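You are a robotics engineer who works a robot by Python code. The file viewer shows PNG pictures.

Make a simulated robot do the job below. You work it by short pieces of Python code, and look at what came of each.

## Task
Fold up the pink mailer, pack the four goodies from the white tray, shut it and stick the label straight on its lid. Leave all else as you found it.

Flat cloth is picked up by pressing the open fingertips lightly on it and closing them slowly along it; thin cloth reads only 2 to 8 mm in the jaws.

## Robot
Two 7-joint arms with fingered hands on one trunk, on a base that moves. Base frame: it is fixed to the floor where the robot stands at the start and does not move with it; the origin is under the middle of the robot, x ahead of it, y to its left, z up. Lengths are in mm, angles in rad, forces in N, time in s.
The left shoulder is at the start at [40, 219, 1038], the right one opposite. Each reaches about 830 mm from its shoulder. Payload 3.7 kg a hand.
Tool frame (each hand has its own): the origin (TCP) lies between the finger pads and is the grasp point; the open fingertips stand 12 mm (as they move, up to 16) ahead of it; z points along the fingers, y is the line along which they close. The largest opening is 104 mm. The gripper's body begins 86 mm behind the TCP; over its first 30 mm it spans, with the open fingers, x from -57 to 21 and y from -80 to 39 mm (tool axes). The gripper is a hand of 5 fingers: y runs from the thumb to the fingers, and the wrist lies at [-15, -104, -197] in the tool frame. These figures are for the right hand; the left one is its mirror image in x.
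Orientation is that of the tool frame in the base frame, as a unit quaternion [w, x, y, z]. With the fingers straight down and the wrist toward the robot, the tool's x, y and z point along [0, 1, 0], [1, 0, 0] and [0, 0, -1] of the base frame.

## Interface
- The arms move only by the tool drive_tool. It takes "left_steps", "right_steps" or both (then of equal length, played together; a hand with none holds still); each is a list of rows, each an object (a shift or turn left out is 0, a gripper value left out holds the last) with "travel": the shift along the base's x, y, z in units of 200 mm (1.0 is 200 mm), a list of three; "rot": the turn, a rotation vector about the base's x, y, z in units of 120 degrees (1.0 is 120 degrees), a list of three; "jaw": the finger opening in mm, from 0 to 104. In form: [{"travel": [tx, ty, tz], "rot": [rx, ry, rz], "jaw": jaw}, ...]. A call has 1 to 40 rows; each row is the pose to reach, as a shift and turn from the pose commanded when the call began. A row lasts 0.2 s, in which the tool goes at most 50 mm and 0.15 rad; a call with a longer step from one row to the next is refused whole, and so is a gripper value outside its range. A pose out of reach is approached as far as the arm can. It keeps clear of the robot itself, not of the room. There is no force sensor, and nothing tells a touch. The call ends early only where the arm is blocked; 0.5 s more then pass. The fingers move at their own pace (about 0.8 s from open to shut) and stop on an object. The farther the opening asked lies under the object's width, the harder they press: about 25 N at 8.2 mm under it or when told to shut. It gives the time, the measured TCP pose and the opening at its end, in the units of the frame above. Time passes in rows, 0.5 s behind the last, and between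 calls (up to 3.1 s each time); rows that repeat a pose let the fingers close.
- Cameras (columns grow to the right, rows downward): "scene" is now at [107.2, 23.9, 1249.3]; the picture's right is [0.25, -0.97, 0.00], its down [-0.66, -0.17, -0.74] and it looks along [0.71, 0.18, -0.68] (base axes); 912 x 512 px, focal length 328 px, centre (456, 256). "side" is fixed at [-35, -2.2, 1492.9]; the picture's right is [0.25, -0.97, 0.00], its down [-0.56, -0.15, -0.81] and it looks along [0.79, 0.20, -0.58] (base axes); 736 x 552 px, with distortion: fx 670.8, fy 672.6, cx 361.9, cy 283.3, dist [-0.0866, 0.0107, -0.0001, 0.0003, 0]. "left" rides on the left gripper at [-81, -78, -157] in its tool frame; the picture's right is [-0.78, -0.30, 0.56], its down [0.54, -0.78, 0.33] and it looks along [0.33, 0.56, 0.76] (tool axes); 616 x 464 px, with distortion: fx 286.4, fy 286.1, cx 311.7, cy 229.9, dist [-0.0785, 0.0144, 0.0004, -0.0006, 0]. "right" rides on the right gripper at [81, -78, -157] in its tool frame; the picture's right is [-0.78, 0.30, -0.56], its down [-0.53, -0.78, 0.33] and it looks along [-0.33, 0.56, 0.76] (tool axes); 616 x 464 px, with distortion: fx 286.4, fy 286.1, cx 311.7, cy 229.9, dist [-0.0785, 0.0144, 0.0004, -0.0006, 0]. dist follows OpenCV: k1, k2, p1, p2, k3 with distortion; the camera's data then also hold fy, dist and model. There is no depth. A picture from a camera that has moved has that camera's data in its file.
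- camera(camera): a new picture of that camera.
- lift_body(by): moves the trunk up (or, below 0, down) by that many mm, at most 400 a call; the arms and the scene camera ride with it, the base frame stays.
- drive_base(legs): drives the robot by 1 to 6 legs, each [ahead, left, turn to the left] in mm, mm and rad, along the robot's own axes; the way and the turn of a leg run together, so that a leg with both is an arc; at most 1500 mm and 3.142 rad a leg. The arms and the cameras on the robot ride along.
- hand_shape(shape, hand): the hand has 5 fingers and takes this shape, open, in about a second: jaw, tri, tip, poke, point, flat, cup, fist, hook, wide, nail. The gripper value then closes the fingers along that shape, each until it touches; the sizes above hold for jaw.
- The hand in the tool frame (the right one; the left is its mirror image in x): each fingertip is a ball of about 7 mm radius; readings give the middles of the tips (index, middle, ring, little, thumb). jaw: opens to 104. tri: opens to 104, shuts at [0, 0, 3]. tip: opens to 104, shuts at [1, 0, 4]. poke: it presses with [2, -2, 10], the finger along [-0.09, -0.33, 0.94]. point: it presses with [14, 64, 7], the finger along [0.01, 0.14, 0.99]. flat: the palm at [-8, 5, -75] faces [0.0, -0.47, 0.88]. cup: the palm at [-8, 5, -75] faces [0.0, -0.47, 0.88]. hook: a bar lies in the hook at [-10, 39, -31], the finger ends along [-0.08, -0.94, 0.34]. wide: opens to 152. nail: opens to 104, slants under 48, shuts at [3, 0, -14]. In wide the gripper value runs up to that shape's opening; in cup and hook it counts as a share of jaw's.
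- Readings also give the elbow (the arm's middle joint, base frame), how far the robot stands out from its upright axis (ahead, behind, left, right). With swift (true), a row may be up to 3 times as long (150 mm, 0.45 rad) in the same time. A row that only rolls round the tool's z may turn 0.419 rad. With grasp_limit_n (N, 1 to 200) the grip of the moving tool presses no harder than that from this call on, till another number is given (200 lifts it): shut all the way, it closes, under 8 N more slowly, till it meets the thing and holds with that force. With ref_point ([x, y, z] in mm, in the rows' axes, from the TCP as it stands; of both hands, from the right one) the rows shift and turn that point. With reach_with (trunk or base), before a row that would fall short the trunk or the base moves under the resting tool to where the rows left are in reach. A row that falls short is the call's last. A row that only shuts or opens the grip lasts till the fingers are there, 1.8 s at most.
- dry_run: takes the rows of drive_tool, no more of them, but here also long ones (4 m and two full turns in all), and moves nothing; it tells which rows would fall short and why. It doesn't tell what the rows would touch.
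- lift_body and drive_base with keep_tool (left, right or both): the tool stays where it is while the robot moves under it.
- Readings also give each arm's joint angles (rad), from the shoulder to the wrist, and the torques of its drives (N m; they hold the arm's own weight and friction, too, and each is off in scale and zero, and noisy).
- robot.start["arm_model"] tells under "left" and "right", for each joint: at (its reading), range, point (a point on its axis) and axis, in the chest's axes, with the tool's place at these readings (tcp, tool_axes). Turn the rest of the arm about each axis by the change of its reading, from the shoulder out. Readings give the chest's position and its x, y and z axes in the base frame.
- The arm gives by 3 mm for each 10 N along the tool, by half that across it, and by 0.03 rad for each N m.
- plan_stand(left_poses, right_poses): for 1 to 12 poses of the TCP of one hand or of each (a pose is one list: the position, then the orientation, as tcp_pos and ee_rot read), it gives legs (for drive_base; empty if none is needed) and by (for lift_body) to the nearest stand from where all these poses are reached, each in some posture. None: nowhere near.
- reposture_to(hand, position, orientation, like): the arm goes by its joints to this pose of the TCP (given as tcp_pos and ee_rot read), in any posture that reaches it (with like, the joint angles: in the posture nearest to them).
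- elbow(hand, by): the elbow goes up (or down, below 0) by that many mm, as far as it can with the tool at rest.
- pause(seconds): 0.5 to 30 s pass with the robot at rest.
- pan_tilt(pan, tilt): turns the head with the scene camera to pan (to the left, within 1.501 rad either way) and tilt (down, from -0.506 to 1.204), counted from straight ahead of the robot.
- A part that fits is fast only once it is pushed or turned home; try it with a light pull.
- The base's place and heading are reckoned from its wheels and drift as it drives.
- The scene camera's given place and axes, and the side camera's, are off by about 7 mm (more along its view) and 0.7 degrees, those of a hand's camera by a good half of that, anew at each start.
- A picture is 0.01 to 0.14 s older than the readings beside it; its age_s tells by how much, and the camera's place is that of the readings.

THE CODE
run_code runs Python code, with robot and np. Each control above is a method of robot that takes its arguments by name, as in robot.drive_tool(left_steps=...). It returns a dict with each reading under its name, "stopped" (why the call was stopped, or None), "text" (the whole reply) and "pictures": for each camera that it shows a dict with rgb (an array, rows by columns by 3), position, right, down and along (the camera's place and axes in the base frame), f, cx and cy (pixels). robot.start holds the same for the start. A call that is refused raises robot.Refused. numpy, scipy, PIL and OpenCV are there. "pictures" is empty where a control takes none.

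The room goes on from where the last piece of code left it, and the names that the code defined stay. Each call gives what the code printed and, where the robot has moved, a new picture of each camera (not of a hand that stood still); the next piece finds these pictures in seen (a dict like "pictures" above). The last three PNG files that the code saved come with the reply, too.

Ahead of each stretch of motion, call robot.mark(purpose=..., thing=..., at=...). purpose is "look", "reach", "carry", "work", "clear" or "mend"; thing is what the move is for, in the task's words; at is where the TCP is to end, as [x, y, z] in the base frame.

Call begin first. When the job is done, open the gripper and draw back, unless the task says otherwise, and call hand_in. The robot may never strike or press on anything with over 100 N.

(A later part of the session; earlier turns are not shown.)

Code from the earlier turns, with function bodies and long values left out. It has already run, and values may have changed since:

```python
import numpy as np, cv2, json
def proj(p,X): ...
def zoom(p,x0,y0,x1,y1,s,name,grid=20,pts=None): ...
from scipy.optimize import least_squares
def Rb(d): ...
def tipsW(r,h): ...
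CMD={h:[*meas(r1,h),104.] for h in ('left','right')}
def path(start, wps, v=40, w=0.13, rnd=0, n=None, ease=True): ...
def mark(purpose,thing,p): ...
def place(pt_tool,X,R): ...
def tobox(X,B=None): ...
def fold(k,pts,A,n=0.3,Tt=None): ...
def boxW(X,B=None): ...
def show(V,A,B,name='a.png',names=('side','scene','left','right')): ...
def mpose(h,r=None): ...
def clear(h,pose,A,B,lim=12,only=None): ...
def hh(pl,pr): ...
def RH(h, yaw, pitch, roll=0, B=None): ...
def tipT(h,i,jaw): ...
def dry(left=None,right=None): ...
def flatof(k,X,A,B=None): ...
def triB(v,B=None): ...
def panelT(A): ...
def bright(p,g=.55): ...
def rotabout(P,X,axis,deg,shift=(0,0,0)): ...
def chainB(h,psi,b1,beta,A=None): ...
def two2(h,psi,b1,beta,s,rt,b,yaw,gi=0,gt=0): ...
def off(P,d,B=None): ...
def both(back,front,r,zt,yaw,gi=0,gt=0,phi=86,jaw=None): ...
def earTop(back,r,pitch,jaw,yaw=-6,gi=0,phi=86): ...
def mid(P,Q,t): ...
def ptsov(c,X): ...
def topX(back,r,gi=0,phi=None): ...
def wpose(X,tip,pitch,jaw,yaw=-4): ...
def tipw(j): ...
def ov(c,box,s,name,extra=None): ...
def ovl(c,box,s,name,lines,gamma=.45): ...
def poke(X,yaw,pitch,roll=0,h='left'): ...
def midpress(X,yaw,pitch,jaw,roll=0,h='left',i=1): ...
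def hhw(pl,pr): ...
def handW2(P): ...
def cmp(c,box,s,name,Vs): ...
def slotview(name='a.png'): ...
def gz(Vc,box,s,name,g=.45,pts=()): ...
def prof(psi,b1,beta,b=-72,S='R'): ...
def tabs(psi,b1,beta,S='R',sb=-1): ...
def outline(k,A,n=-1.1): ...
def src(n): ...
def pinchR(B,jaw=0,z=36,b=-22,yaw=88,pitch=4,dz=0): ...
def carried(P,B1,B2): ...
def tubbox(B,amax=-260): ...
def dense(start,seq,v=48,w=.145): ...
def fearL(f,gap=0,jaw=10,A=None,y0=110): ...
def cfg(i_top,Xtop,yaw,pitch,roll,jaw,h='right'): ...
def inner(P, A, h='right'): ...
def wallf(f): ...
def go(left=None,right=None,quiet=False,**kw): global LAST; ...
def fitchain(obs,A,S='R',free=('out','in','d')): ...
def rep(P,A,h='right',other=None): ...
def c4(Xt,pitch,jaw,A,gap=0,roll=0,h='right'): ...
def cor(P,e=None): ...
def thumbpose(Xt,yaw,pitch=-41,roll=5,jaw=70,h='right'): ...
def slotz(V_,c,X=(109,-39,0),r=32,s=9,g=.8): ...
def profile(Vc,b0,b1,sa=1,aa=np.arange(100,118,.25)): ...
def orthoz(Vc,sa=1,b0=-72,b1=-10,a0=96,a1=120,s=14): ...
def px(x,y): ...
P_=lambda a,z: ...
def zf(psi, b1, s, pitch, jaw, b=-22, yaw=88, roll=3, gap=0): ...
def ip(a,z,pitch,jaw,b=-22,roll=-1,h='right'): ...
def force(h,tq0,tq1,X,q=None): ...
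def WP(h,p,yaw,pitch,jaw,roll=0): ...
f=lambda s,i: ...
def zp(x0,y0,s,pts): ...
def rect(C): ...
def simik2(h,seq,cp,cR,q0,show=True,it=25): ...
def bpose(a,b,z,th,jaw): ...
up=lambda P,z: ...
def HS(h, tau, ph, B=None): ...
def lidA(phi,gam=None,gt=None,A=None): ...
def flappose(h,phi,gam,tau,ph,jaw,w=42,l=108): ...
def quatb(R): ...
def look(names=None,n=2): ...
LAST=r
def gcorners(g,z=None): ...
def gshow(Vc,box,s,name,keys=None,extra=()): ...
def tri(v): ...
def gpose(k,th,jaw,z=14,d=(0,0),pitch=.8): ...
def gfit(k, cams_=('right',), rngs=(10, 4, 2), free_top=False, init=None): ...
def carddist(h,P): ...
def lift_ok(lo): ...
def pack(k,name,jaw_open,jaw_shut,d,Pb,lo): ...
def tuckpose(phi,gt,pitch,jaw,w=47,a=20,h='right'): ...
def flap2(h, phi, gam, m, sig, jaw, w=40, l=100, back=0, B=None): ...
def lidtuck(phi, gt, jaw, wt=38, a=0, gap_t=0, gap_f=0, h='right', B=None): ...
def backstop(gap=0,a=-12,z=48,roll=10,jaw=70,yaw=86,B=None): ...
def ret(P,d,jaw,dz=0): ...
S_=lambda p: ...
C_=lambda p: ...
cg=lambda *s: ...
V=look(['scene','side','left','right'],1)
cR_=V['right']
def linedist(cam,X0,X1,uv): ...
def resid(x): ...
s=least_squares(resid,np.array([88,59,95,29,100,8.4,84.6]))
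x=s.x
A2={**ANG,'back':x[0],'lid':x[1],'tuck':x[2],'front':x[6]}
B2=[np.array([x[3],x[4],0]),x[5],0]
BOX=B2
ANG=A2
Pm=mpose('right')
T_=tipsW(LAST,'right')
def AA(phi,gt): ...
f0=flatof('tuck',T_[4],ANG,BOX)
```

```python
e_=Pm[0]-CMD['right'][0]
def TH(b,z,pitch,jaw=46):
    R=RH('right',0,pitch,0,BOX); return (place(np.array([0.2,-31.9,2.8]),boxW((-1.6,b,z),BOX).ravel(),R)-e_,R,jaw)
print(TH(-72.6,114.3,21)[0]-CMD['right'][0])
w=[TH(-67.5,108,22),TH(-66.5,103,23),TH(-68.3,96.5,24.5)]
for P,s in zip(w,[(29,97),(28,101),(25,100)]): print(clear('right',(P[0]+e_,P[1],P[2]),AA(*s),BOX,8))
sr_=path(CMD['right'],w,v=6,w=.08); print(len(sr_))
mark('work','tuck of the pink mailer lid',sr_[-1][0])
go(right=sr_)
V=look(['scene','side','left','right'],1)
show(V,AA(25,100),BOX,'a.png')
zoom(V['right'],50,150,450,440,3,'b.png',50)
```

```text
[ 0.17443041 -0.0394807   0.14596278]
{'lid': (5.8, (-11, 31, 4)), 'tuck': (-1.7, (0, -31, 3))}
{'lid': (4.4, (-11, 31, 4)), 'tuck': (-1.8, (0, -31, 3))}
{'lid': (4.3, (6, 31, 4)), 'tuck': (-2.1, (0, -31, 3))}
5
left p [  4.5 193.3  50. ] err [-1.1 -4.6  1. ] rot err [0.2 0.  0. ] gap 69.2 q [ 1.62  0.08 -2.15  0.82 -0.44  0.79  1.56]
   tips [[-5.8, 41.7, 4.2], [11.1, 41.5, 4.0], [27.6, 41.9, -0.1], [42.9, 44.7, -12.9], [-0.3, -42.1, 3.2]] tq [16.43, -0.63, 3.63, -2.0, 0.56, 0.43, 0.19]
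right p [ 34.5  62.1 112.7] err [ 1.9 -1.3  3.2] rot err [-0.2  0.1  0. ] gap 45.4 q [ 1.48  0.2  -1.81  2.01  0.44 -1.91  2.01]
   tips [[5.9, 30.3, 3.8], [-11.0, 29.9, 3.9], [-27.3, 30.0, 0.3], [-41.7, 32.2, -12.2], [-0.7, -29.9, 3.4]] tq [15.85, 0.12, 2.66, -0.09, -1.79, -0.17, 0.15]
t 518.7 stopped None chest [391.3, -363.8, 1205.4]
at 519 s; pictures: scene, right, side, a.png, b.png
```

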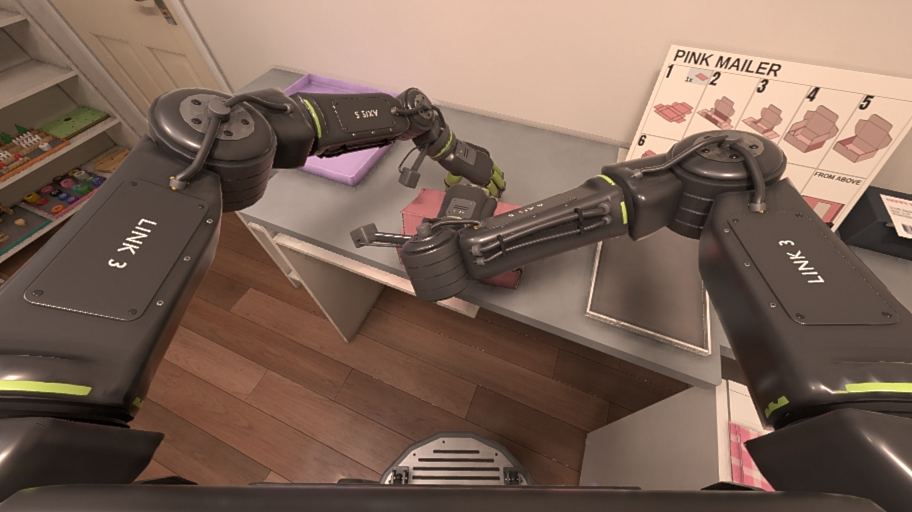

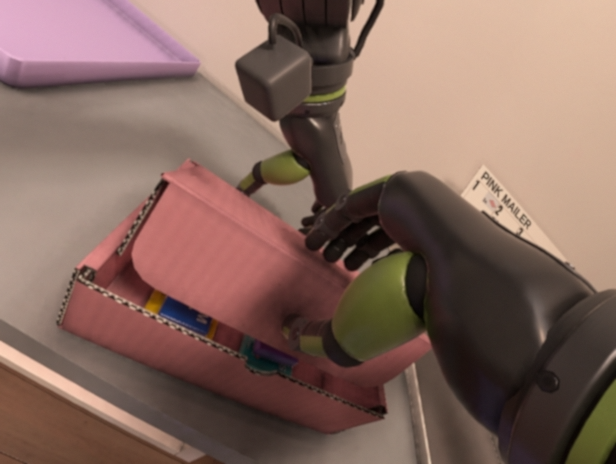

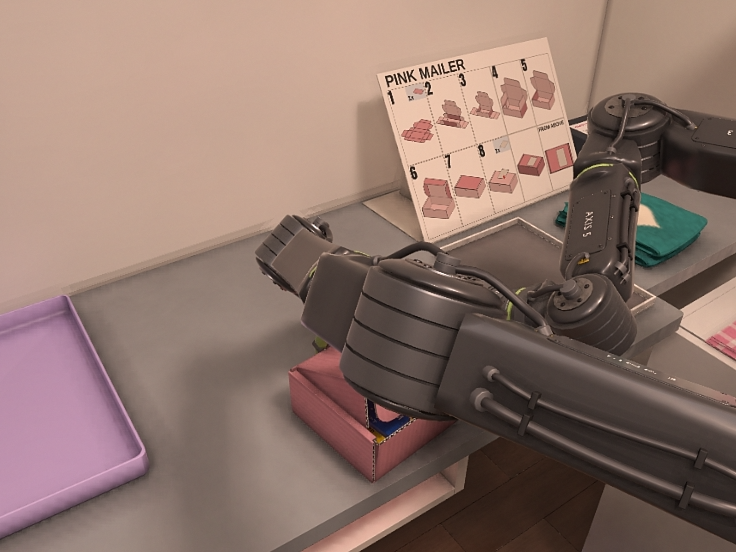

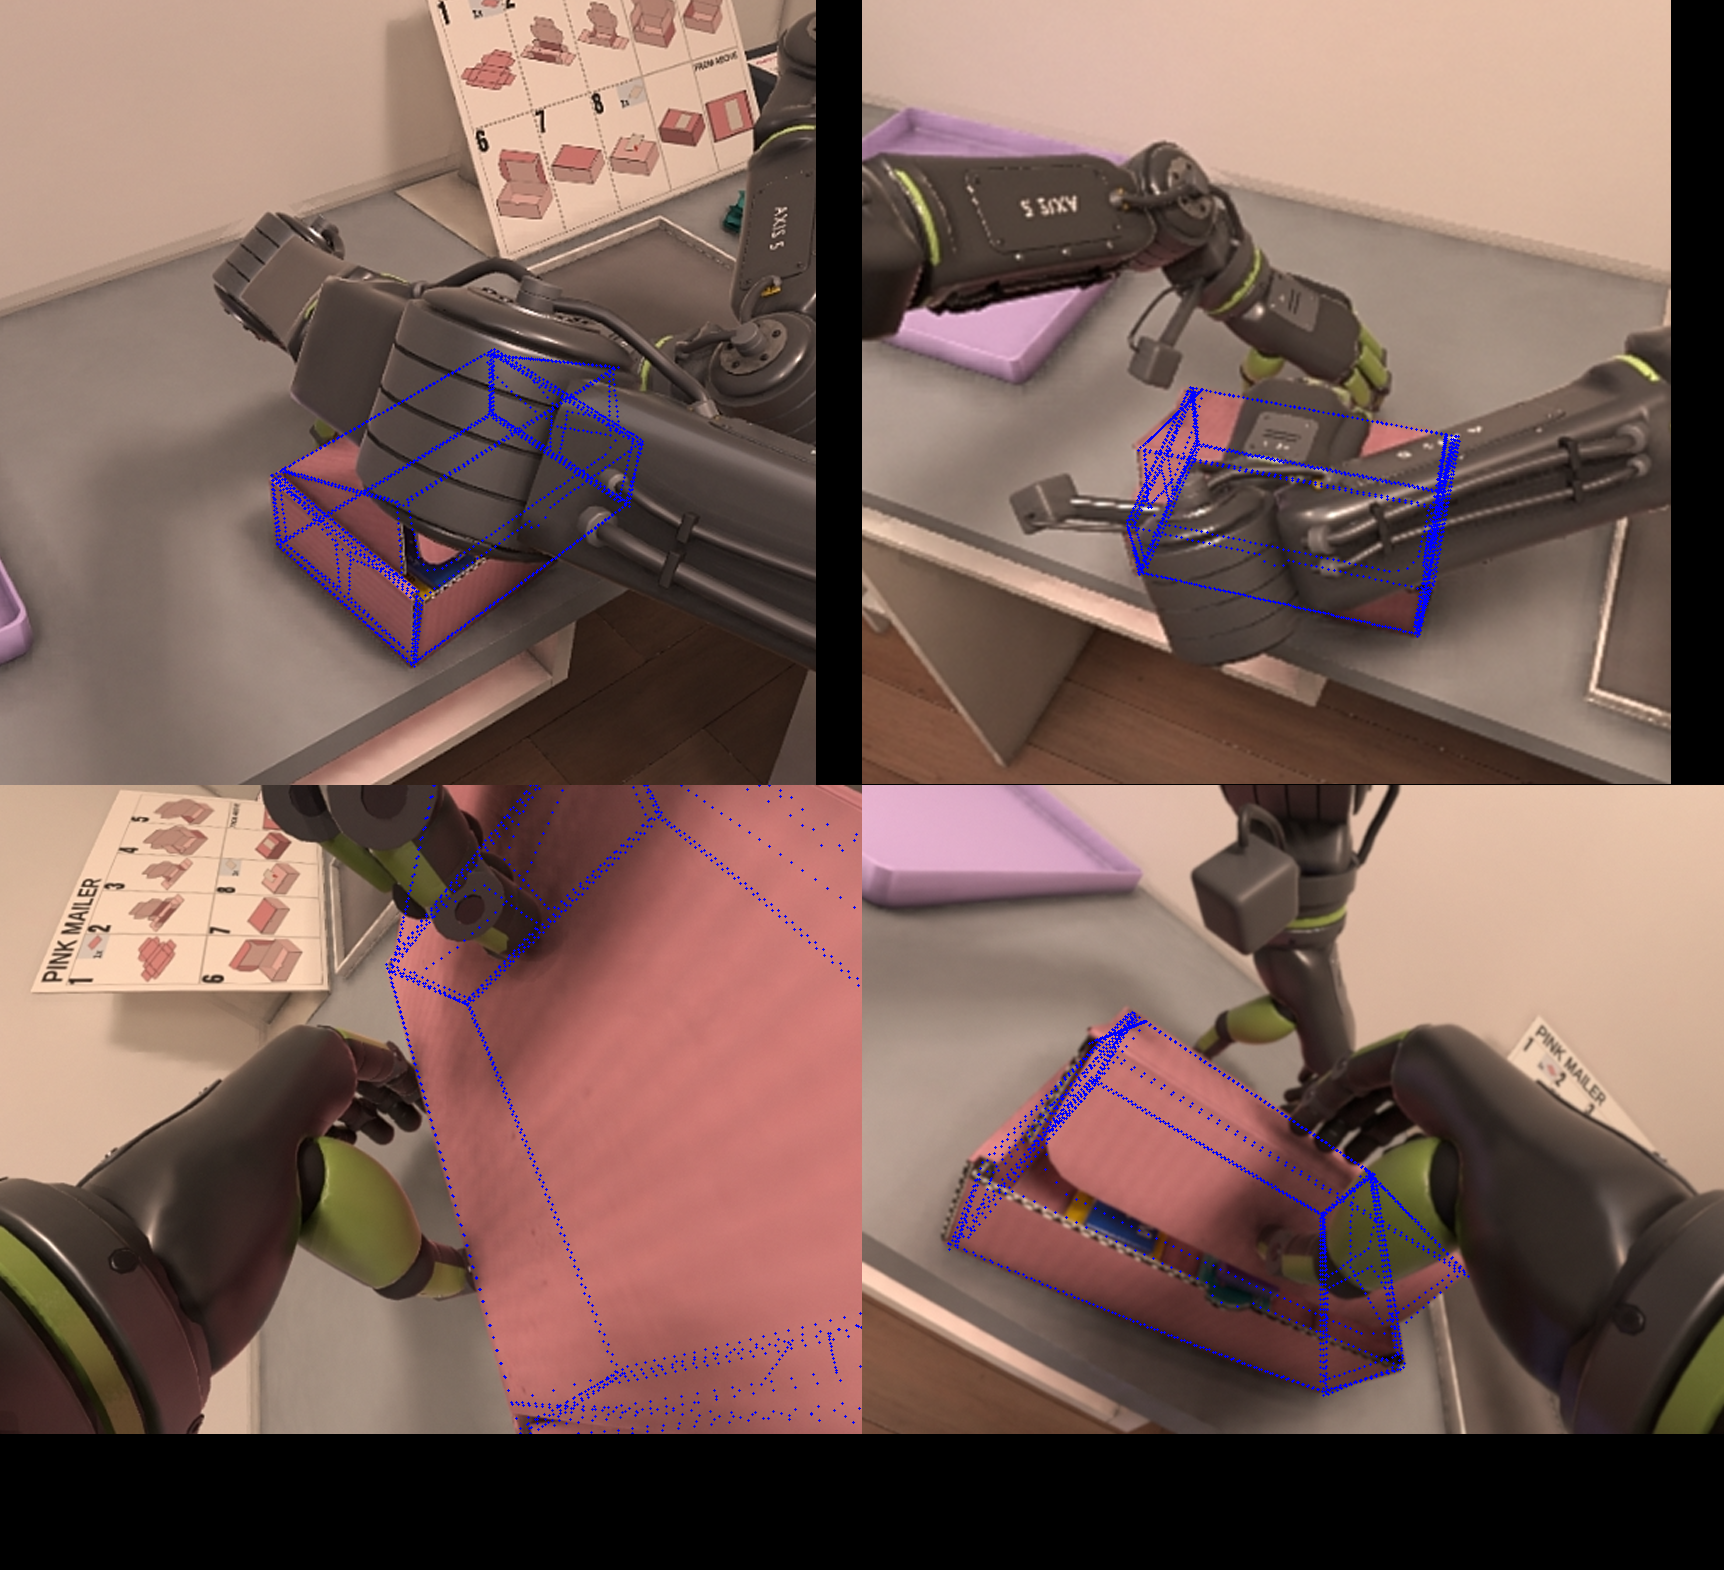

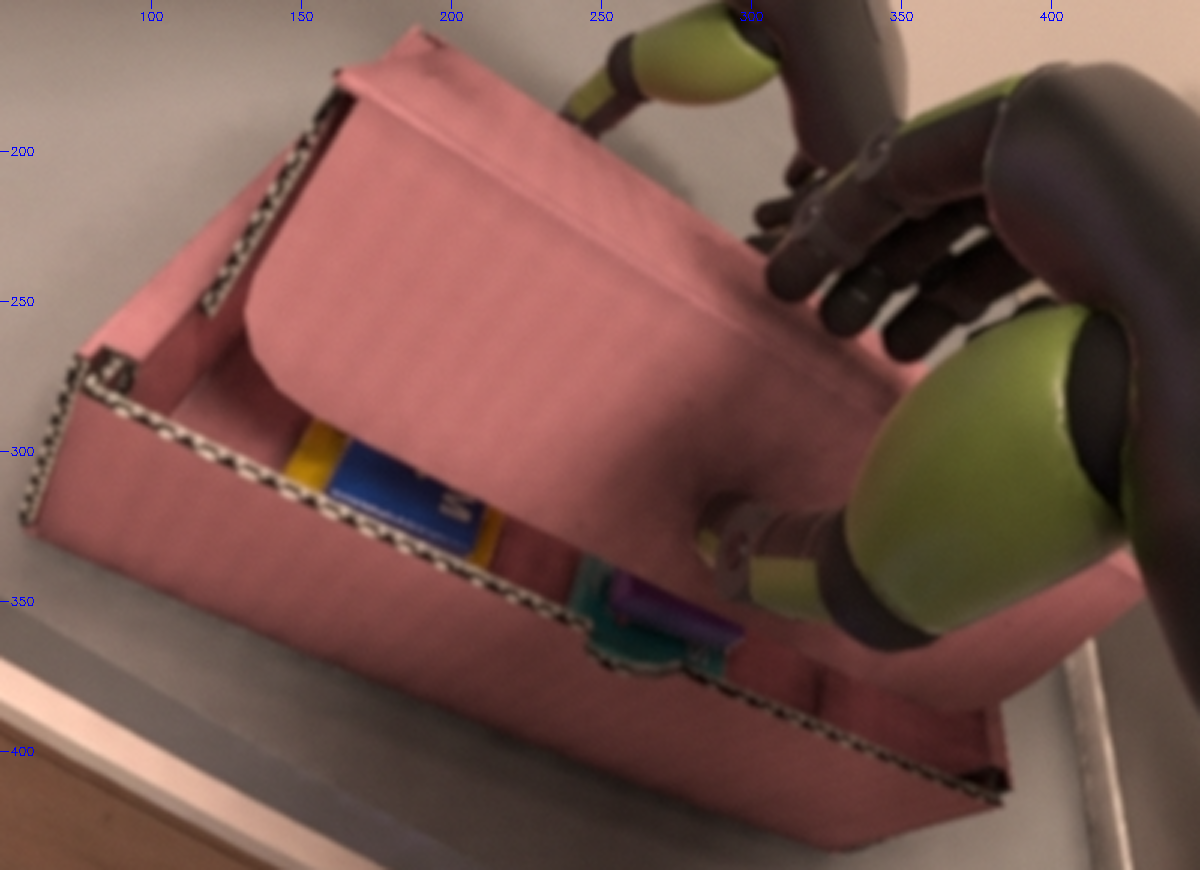

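```python
def FL(phi,ls,jaw,pitch,gap=0,a=-4,h='right'):
    A=AA(phi,92); X=fold('lid',(a,140.5+ls),A,n=-2.2-7.2-gap)[0]; R=RH(h,0,pitch,0,BOX)
    return (place(tipT(h,0,jaw),boxW(X,BOX).ravel(),R),R,jaw)
print(tipT('right',0,46),tipT('right',1,46),tipT('right',4,46),tipT('right',0,70),tipT('right',4,70))
def ex(P): return (P[0]+e_,P[1],P[2])
for P,s in [(TH(-70.5,89,25),(22,99)),(TH(-72.5,82,25.5),(19,97))]:
    print(clear('right',ex(P),AA(*s),BOX,8), flatof('lid',ex(P)[0]+P[1]@tipT('right',0,46),AA(*s),BOX).round(1))
for s in [(18,110,58,22),(14,116,66,18),(8,124,66,12),(0,130,66,8)]:
    P=FL(*s,a=-7.5); print(s,P[0].round(1),tobox(P[0]+P[1]@tipT('right',4,s[2]),BOX).round(1),clear('right',P,AA(s[0],90+s[0]*.1),BOX,10),round(hh(mpose('left'),P)))
```

```text
[ 6. 30.  4.] [-11.  30.   4.] [  0. -30.   3.] [ 6. 42.  4.] [  0. -42.   3.]
{'lid': (2.4, (6, 31, 4)), 'tuck': (-1.8, (0, -31, 3))} [ -7.4 243.4 -10.7]
{'lid': (0.9, (6, 31, 4)), 'tuck': (-1.9, (0, -31, 3))} [ -7.4 242.8  -9.3]
(18, 110, 58, 22) [37.1 45.2 98.7] [ -1.5 -91.3  82.4] {'lid': (-0.3, (-11, 35, 4))} 49
(14, 116, 66, 18) [38.9 32.4 94.1] [  -1.5 -109.1   78.9] {'lid': (-0.2, (6, 39, 4))} 52
(8, 124, 66, 12) [40.6 20.6 87.6] [  -1.5 -122.4   76.3] {'lid': (-0.0, (6, 39, 4))} 55
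(0, 130, 66, 8) [41.8 12.  73.1] [  -1.5 -131.7   64.6] {'lid': (0.2, (6, 39, 4)), 'tuck': (7.0, (6, 39, 4))} 61
at 519 s; pictures: none, as the robot has not moved
```

```python
def ce(P): return (P[0]-np.array([2,0,2.5]),P[1],P[2])
w=[TH(-70.5,89,25),TH(-72.5,82,25.5)]
for s in [(17.5,103,60,21),(11,102,66,14),(4,101,66,9)]:
    P=FL(*s,a=-7.5); print(s,P[0].round(1),tobox(P[0]+P[1]@tipT('right',4,s[2]),BOX).round(1),clear('right',P,AA(s[0],90+s[0]*.1),BOX,10),round(hh(mpose('left'),P))); w.append(ce(P))
sr_=path(CMD['right'],w,v=8,w=.07); print(len(sr_)); dry(right=sr_)
mark('work','shut the lid of the pink mailer',sr_[-1][0])
go(right=sr_)
V=look(['scene','side','left','right'],1)
show(V,AA(4,90),BOX,'a.png')
```

```text
(17.5, 103, 60, 21) [36.3 50.4 95.9] [ -1.5 -87.3  79.9] {'front': (8.6, (0, -37, 3)), 'lid': (0.3, (-11, 37, 4))} 47
(11, 102, 66, 14) [37.3 43.8 88.3] [ -1.5 -98.6  75.7] {'lid': (-0.1, (6, 39, 4))} 47
(4, 101, 66, 9) [37.6 41.8 79.5] [  -1.5 -101.5   70.3] {'lid': (0.1, (6, 39, 4))} 49
7
7 rows: every row is in reach
left p [  5.4 192.9  49.2] err [-0.2 -5.1  0.2] rot err [0.2 0.  0. ] gap 68.9 q [ 1.61  0.08 -2.15  0.82 -0.44  0.79  1.56]
   tips [[-5.9, 41.0, 4.5], [11.4, 40.3, 4.0], [27.6, 41.9, -0.1], [42.9, 44.7, -12.9], [1.0, -41.8, 1.6]] tq [17.0, -0.17, 3.95, -3.13, 0.47, -0.05, 0.05]
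right p [36.2 43.3 80.9] err [0.6 1.6 3.9] rot err [ 0.8  0.2 -0.1] gap 66.6 q [ 1.42  0.24 -1.71  1.97  0.61 -1.8   1.96]
   tips [[5.7, 40.8, 3.1], [-11.2, 40.9, 4.8], [-27.0, 40.3, -0.6], [-43.7, 43.2, -13.0], [1.0, -41.2, 3.0]] tq [14.46, -1.38, 2.48, 0.91, -0.43, 0.23, 0.01]
t 520.6 stopped None chest [391.4, -364.1, 1207.4]
at 521 s; pictures: scene, right, side, a.png
```

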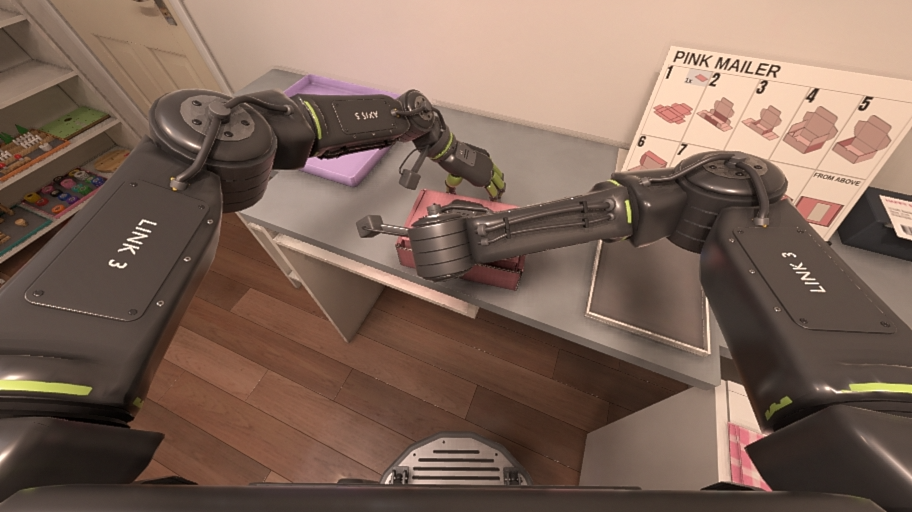

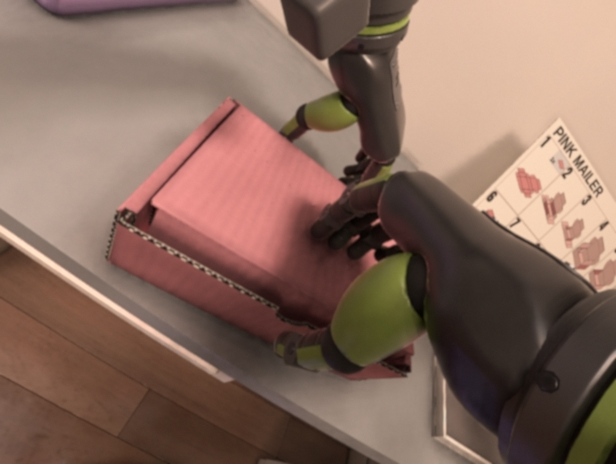

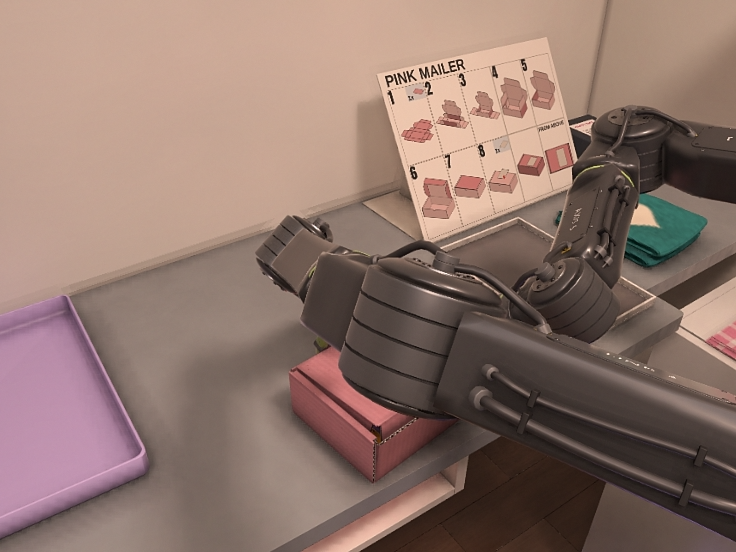

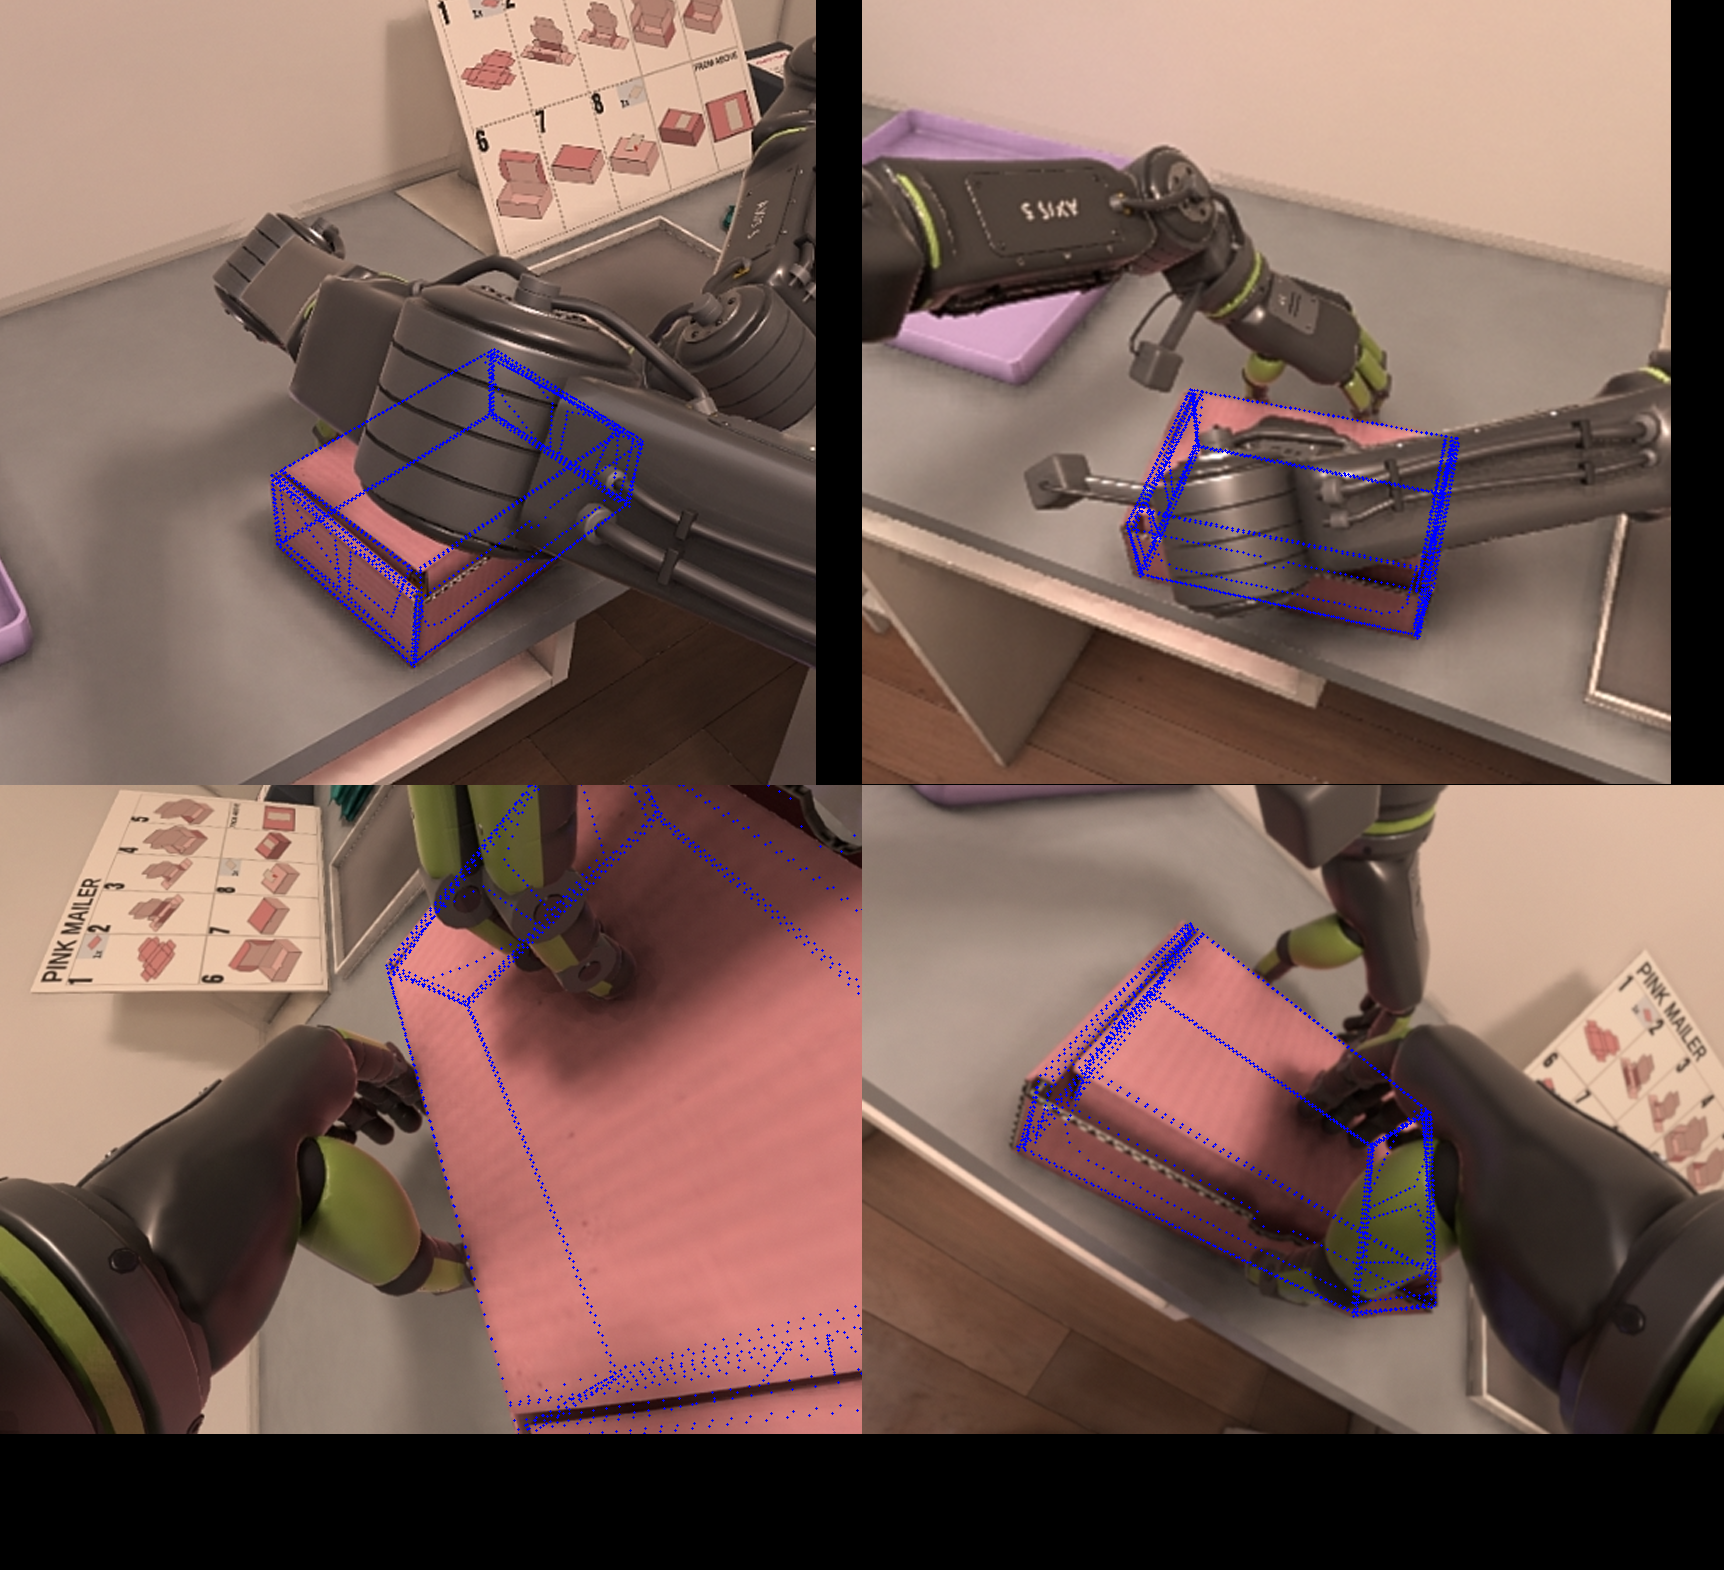

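```python
tq0=LAST['right_joint torques']
P=ce(FL(0,100,66,6,gap=-4,a=-7.5))
sr_=path(CMD['right'],[P],v=5,w=.05); print(len(sr_))
mark('work','press the lid of the pink mailer home',sr_[-1][0])
go(right=sr_)
T_=tipsW(LAST,'right'); print(tobox(T_,BOX).round(1)); print(force('right',tq0,LAST['right_joint torques'],T_[:2].mean(0)))
V=look(['scene','side','left','right'],1)
show(V,AA(0,85),BOX,'a.png')
zoom(V['right'],70,70,430,400,3,'b.png',50)
zoom(V['side'],270,330,470,500,5,'c.png',50)
```

```text
2
left p [  5.2 192.8  49.1] err [-0.4 -5.1  0.1] rot err [0.2 0.  0. ] gap 68.8 q [ 1.61  0.08 -2.15  0.83 -0.44  0.79  1.56]
   tips [[-5.9, 41.0, 4.5], [11.4, 40.3, 4.0], [27.6, 41.9, -0.1], [42.9, 44.7, -12.9], [1.0, -41.8, 1.6]] tq [17.25, 0.01, 4.19, -3.0, 0.49, -0.25, 0.05]
right p [37.5 43.8 72.4] err [1.9 2.  4.4] rot err [ 0.6  0.3 -0.1] gap 65.8 q [ 1.4   0.26 -1.7   1.95  0.64 -1.76  1.93]
   tips [[5.7, 40.8, 3.1], [-11.5, 39.3, 4.1], [-27.0, 40.3, -0.6], [-43.7, 43.2, -13.0], [1.0, -41.2, 3.0]] tq [14.26, -0.14, 2.42, 1.27, 0.27, 0.18, -0.05]
t 521.3 stopped None chest [391.4, -363.9, 1207.5]
[[  -6.9  -19.6   74.1]
 [  10.3  -21.    72.8]
 [  25.8  -20.5   77.5]
 [  42.5  -19.1   90.1]
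 [  -2.4 -101.    64.7]]
(array([-1.3,  1.8,  0.6]), array([ 0.6,  1.2,  0.5, -0. ,  0.2,  0.1, -0. ]))
at 521 s; pictures: scene, right, side, a.png, b.png, c.png
```

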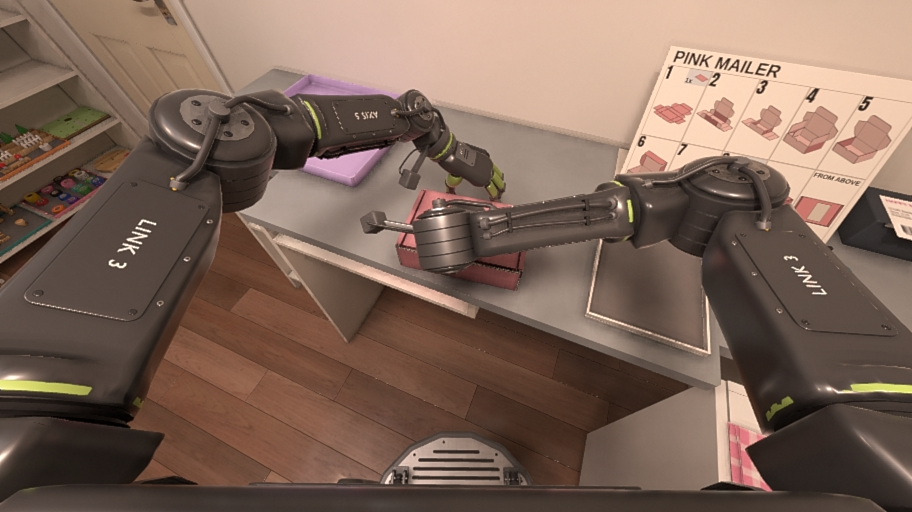

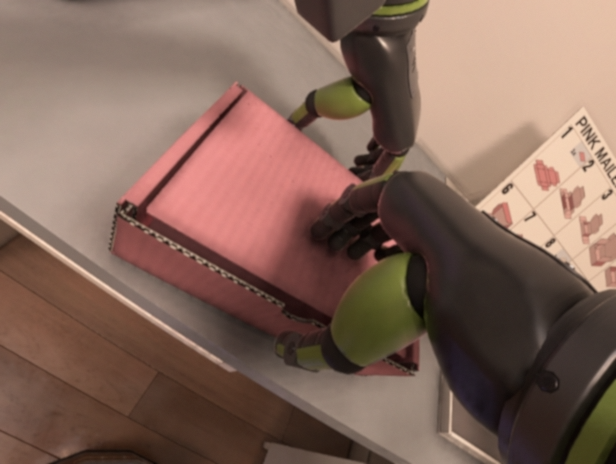

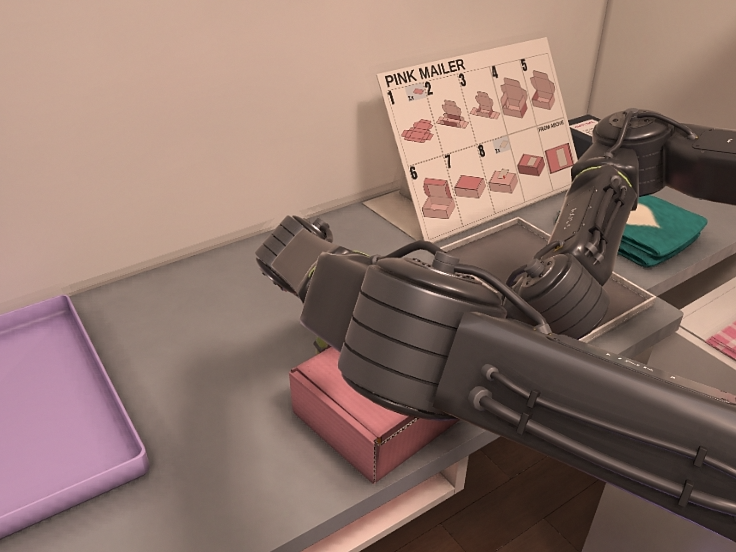

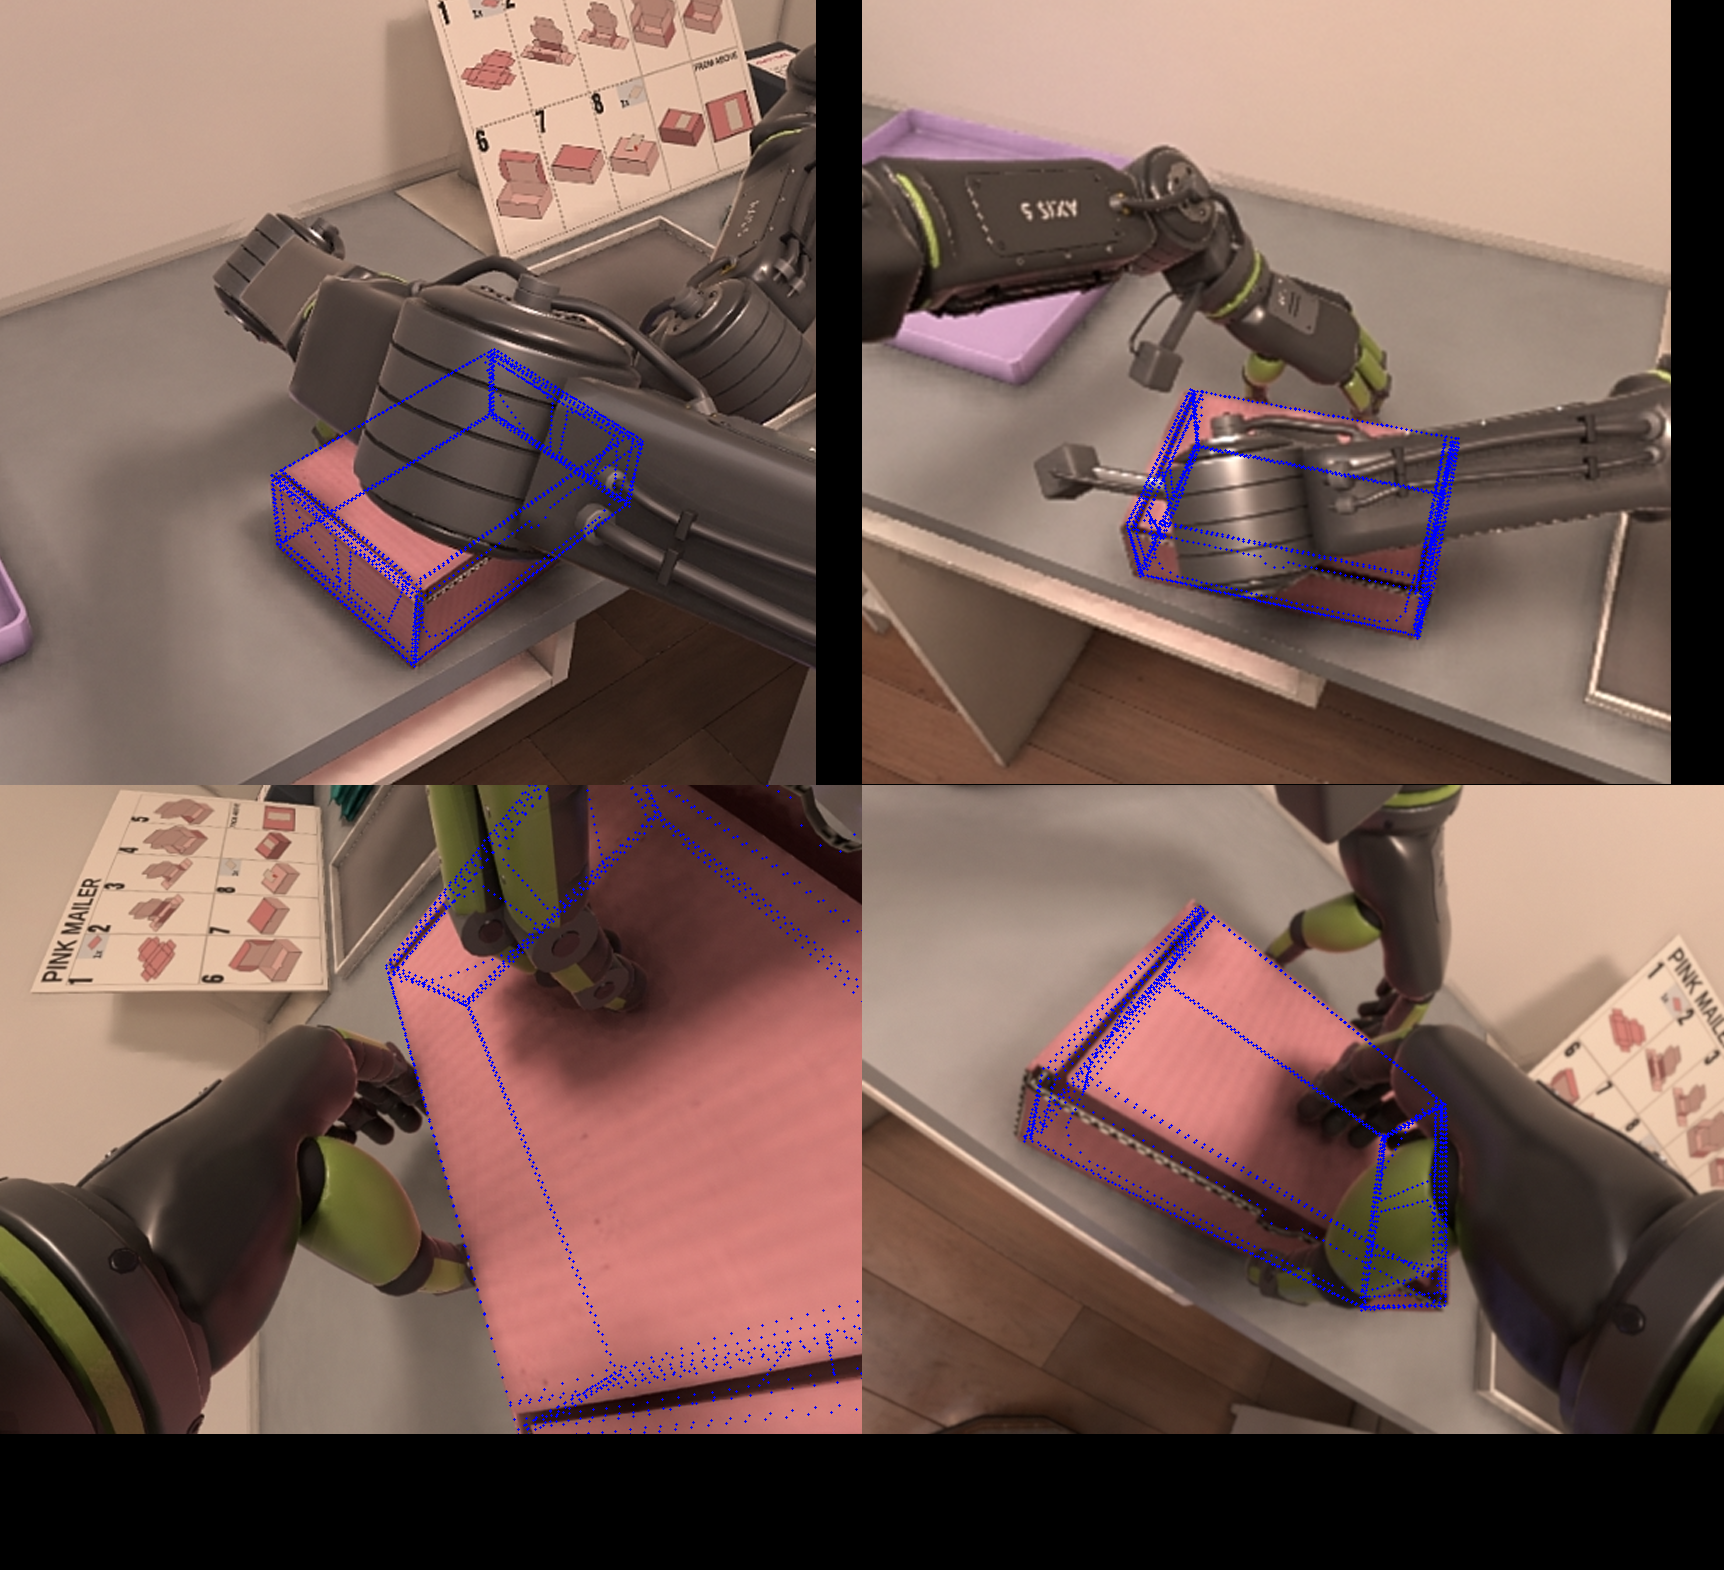

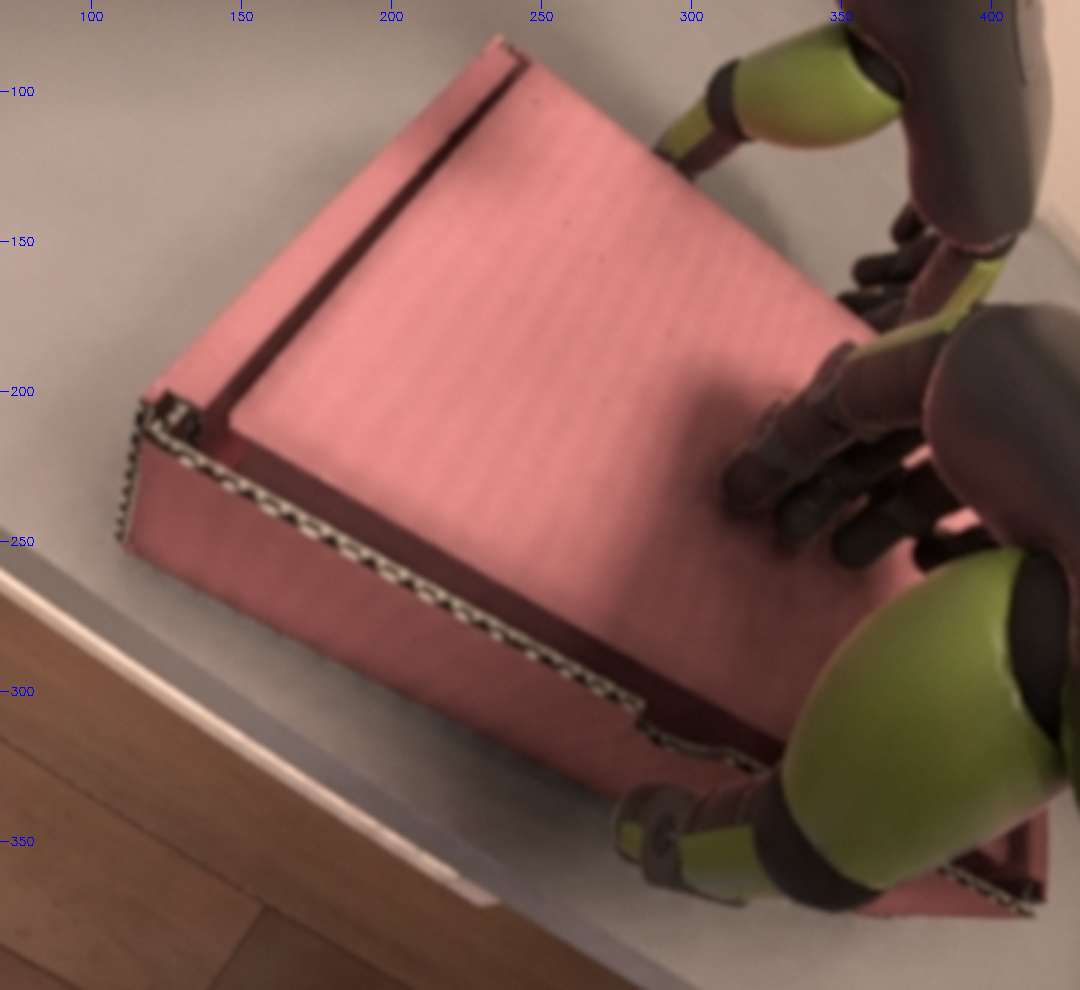

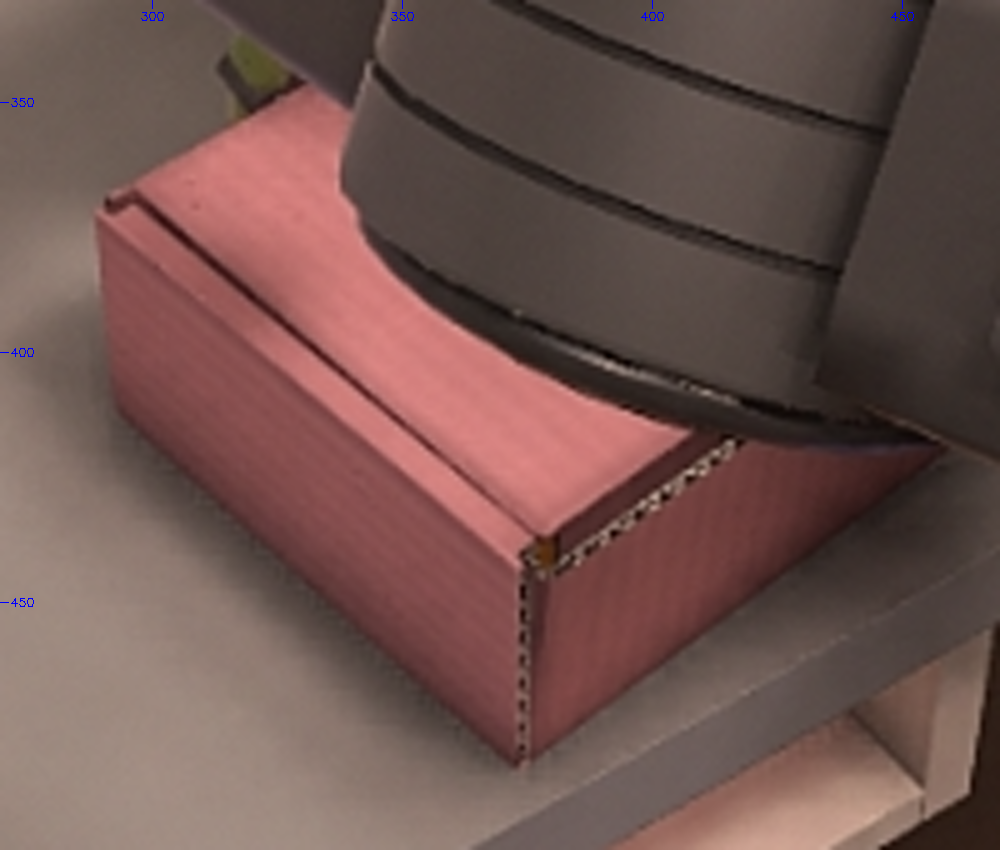

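```python
P=up(CMD['right'],-5)
mark('work','press the lid of the pink mailer home',P[0])
go(right=path(CMD['right'],[P],v=3))
T_=tipsW(LAST,'right'); print(tobox(T_,BOX).round(1)); print(force('right',tq0,LAST['right_joint torques'],T_[:2].mean(0)))
V=look(['scene','side','left','right'],1)
zoom(V['right'],70,70,430,400,3,'b.png',50)
zoom(V['side'],270,330,470,500,5,'c.png',50)
```

```text
EXTRA ['stopped in row 13 (right hand): the arm was blocked; the commanded pose is now the measured one']
STOPPED t: 524.2
left_tcp_pos: [623.7, 195.6, 910.3]
left_ee_rot: [-0.061, 0.858, 0.5, 0.106]
left_finger_gap: 69.0
left_shape: wide
left_fingertips: [[-5.9, 41.0, 4.5], [11.4, 40.3, 4.0], [27.6, 41.9, -0.1], [42.9, 44.7, -12.9], [-0.4, -41.4, 3.2]]
left_joint angles: [1.609, 0.072, -2.152, 0.801, -0.435, 0.803, 1.555]
left_joint torques: [18.19, -0.36, 4.25, -3.22, 0.45, -0.36, 0.11]
left_elbow: [298.9, 48.3, 1208.4]
right_tcp_pos: [546.9, 67.3, 933.0]
right_ee_rot: [0.028, 0.298, 0.948, 0.11]
right_finger_gap: 62.0
right_shape: wide
right_fingertips: [[7.7, 39.0, 4.1], [-11.2, 37.0, 6.0], [-27.0, 40.3, -0.6], [-42.0, 42.3, -12.5], [1.0, -41.2, 3.0]]
right_joint angles: [1.398, 0.223, -1.752, 1.95, 0.532, -1.812, 1.986]
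right_joint torques: [10.54, 0.29, 1.24, 0.59, 1.11, 0.98, 0.03]
right_elbow: [760.0, -129.0, 1146.2]
right joints allow a turn about the tool's z of: [1.222, -1.571]
trunk travel left (down, up): [-443.0, 28.0]
robot x, y, heading: [390.8, -366.1, 1.228]
stands out: [646.0, 311.0, 305.0, 330.0]
chest position: [391.2, -364.9, 1205.3]
chest axes: [[0.3333, 0.9428, -0.0033], [-0.9428, 0.3333, -0.0003], [0.0008, 0.0032, 1.0]]
head pan, tilt: [0.002, 0.948]
stopped in row 13 (right hand): the arm was blocked; the commanded pose is now the measured one
left p [  2.6 195.7  47.3] err [-3.  -2.2 -1.7] rot err [ 0.1 -0.1  0.1] gap 69.0 q [ 1.61  0.07 -2.15  0.8  -0.44  0.8   1.56]
   tips [[-5.9, 41.0, 4.5], [11.4, 40.3, 4.0], [27.6, 41.9, -0.1], [42.9, 44.7, -12.9], [-0.4, -41.4, 3.2]] tq [18.19, -0.36, 4.25, -3.22, 0.45, -0.36, 0.11]
right p [31.4 49.  70. ] err [-4.2  7.1 75. ] rot err [ 6.9  1.6 -1. ] gap 62.0 q [ 1.4   0.22 -1.75  1.95  0.53 -1.81  1.99]
   tips [[7.7, 39.0, 4.1], [-11.2, 37.0, 6.0], [-27.0, 40.3, -0.6], [-42.0, 42.3, -12.5], [1.0, -41.2, 3.0]] tq [10.54, 0.29, 1.24, 0.59, 1.11, 0.98, 0.03]
t 524.2 stopped stopped in row 13 (right hand): the arm was blocked; the commanded pose is now the measured one chest [391.2, -364.9, 1205.3]
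[[-13.6 -15.5  74.9]
 [  5.2 -17.3  72.3]
 [ 21.1 -15.8  79.3]
 [ 36.2 -16.8  91.2]
 [ -8.4 -94.   57.8]]
(array([ 0.8, -0.5,  8.5]), array([-0.2,  1.5,  1.1,  0. ,  0.2,  0.1,  0.1]))
at 524 s; pictures: scene, right, side, b.png, c.png
```

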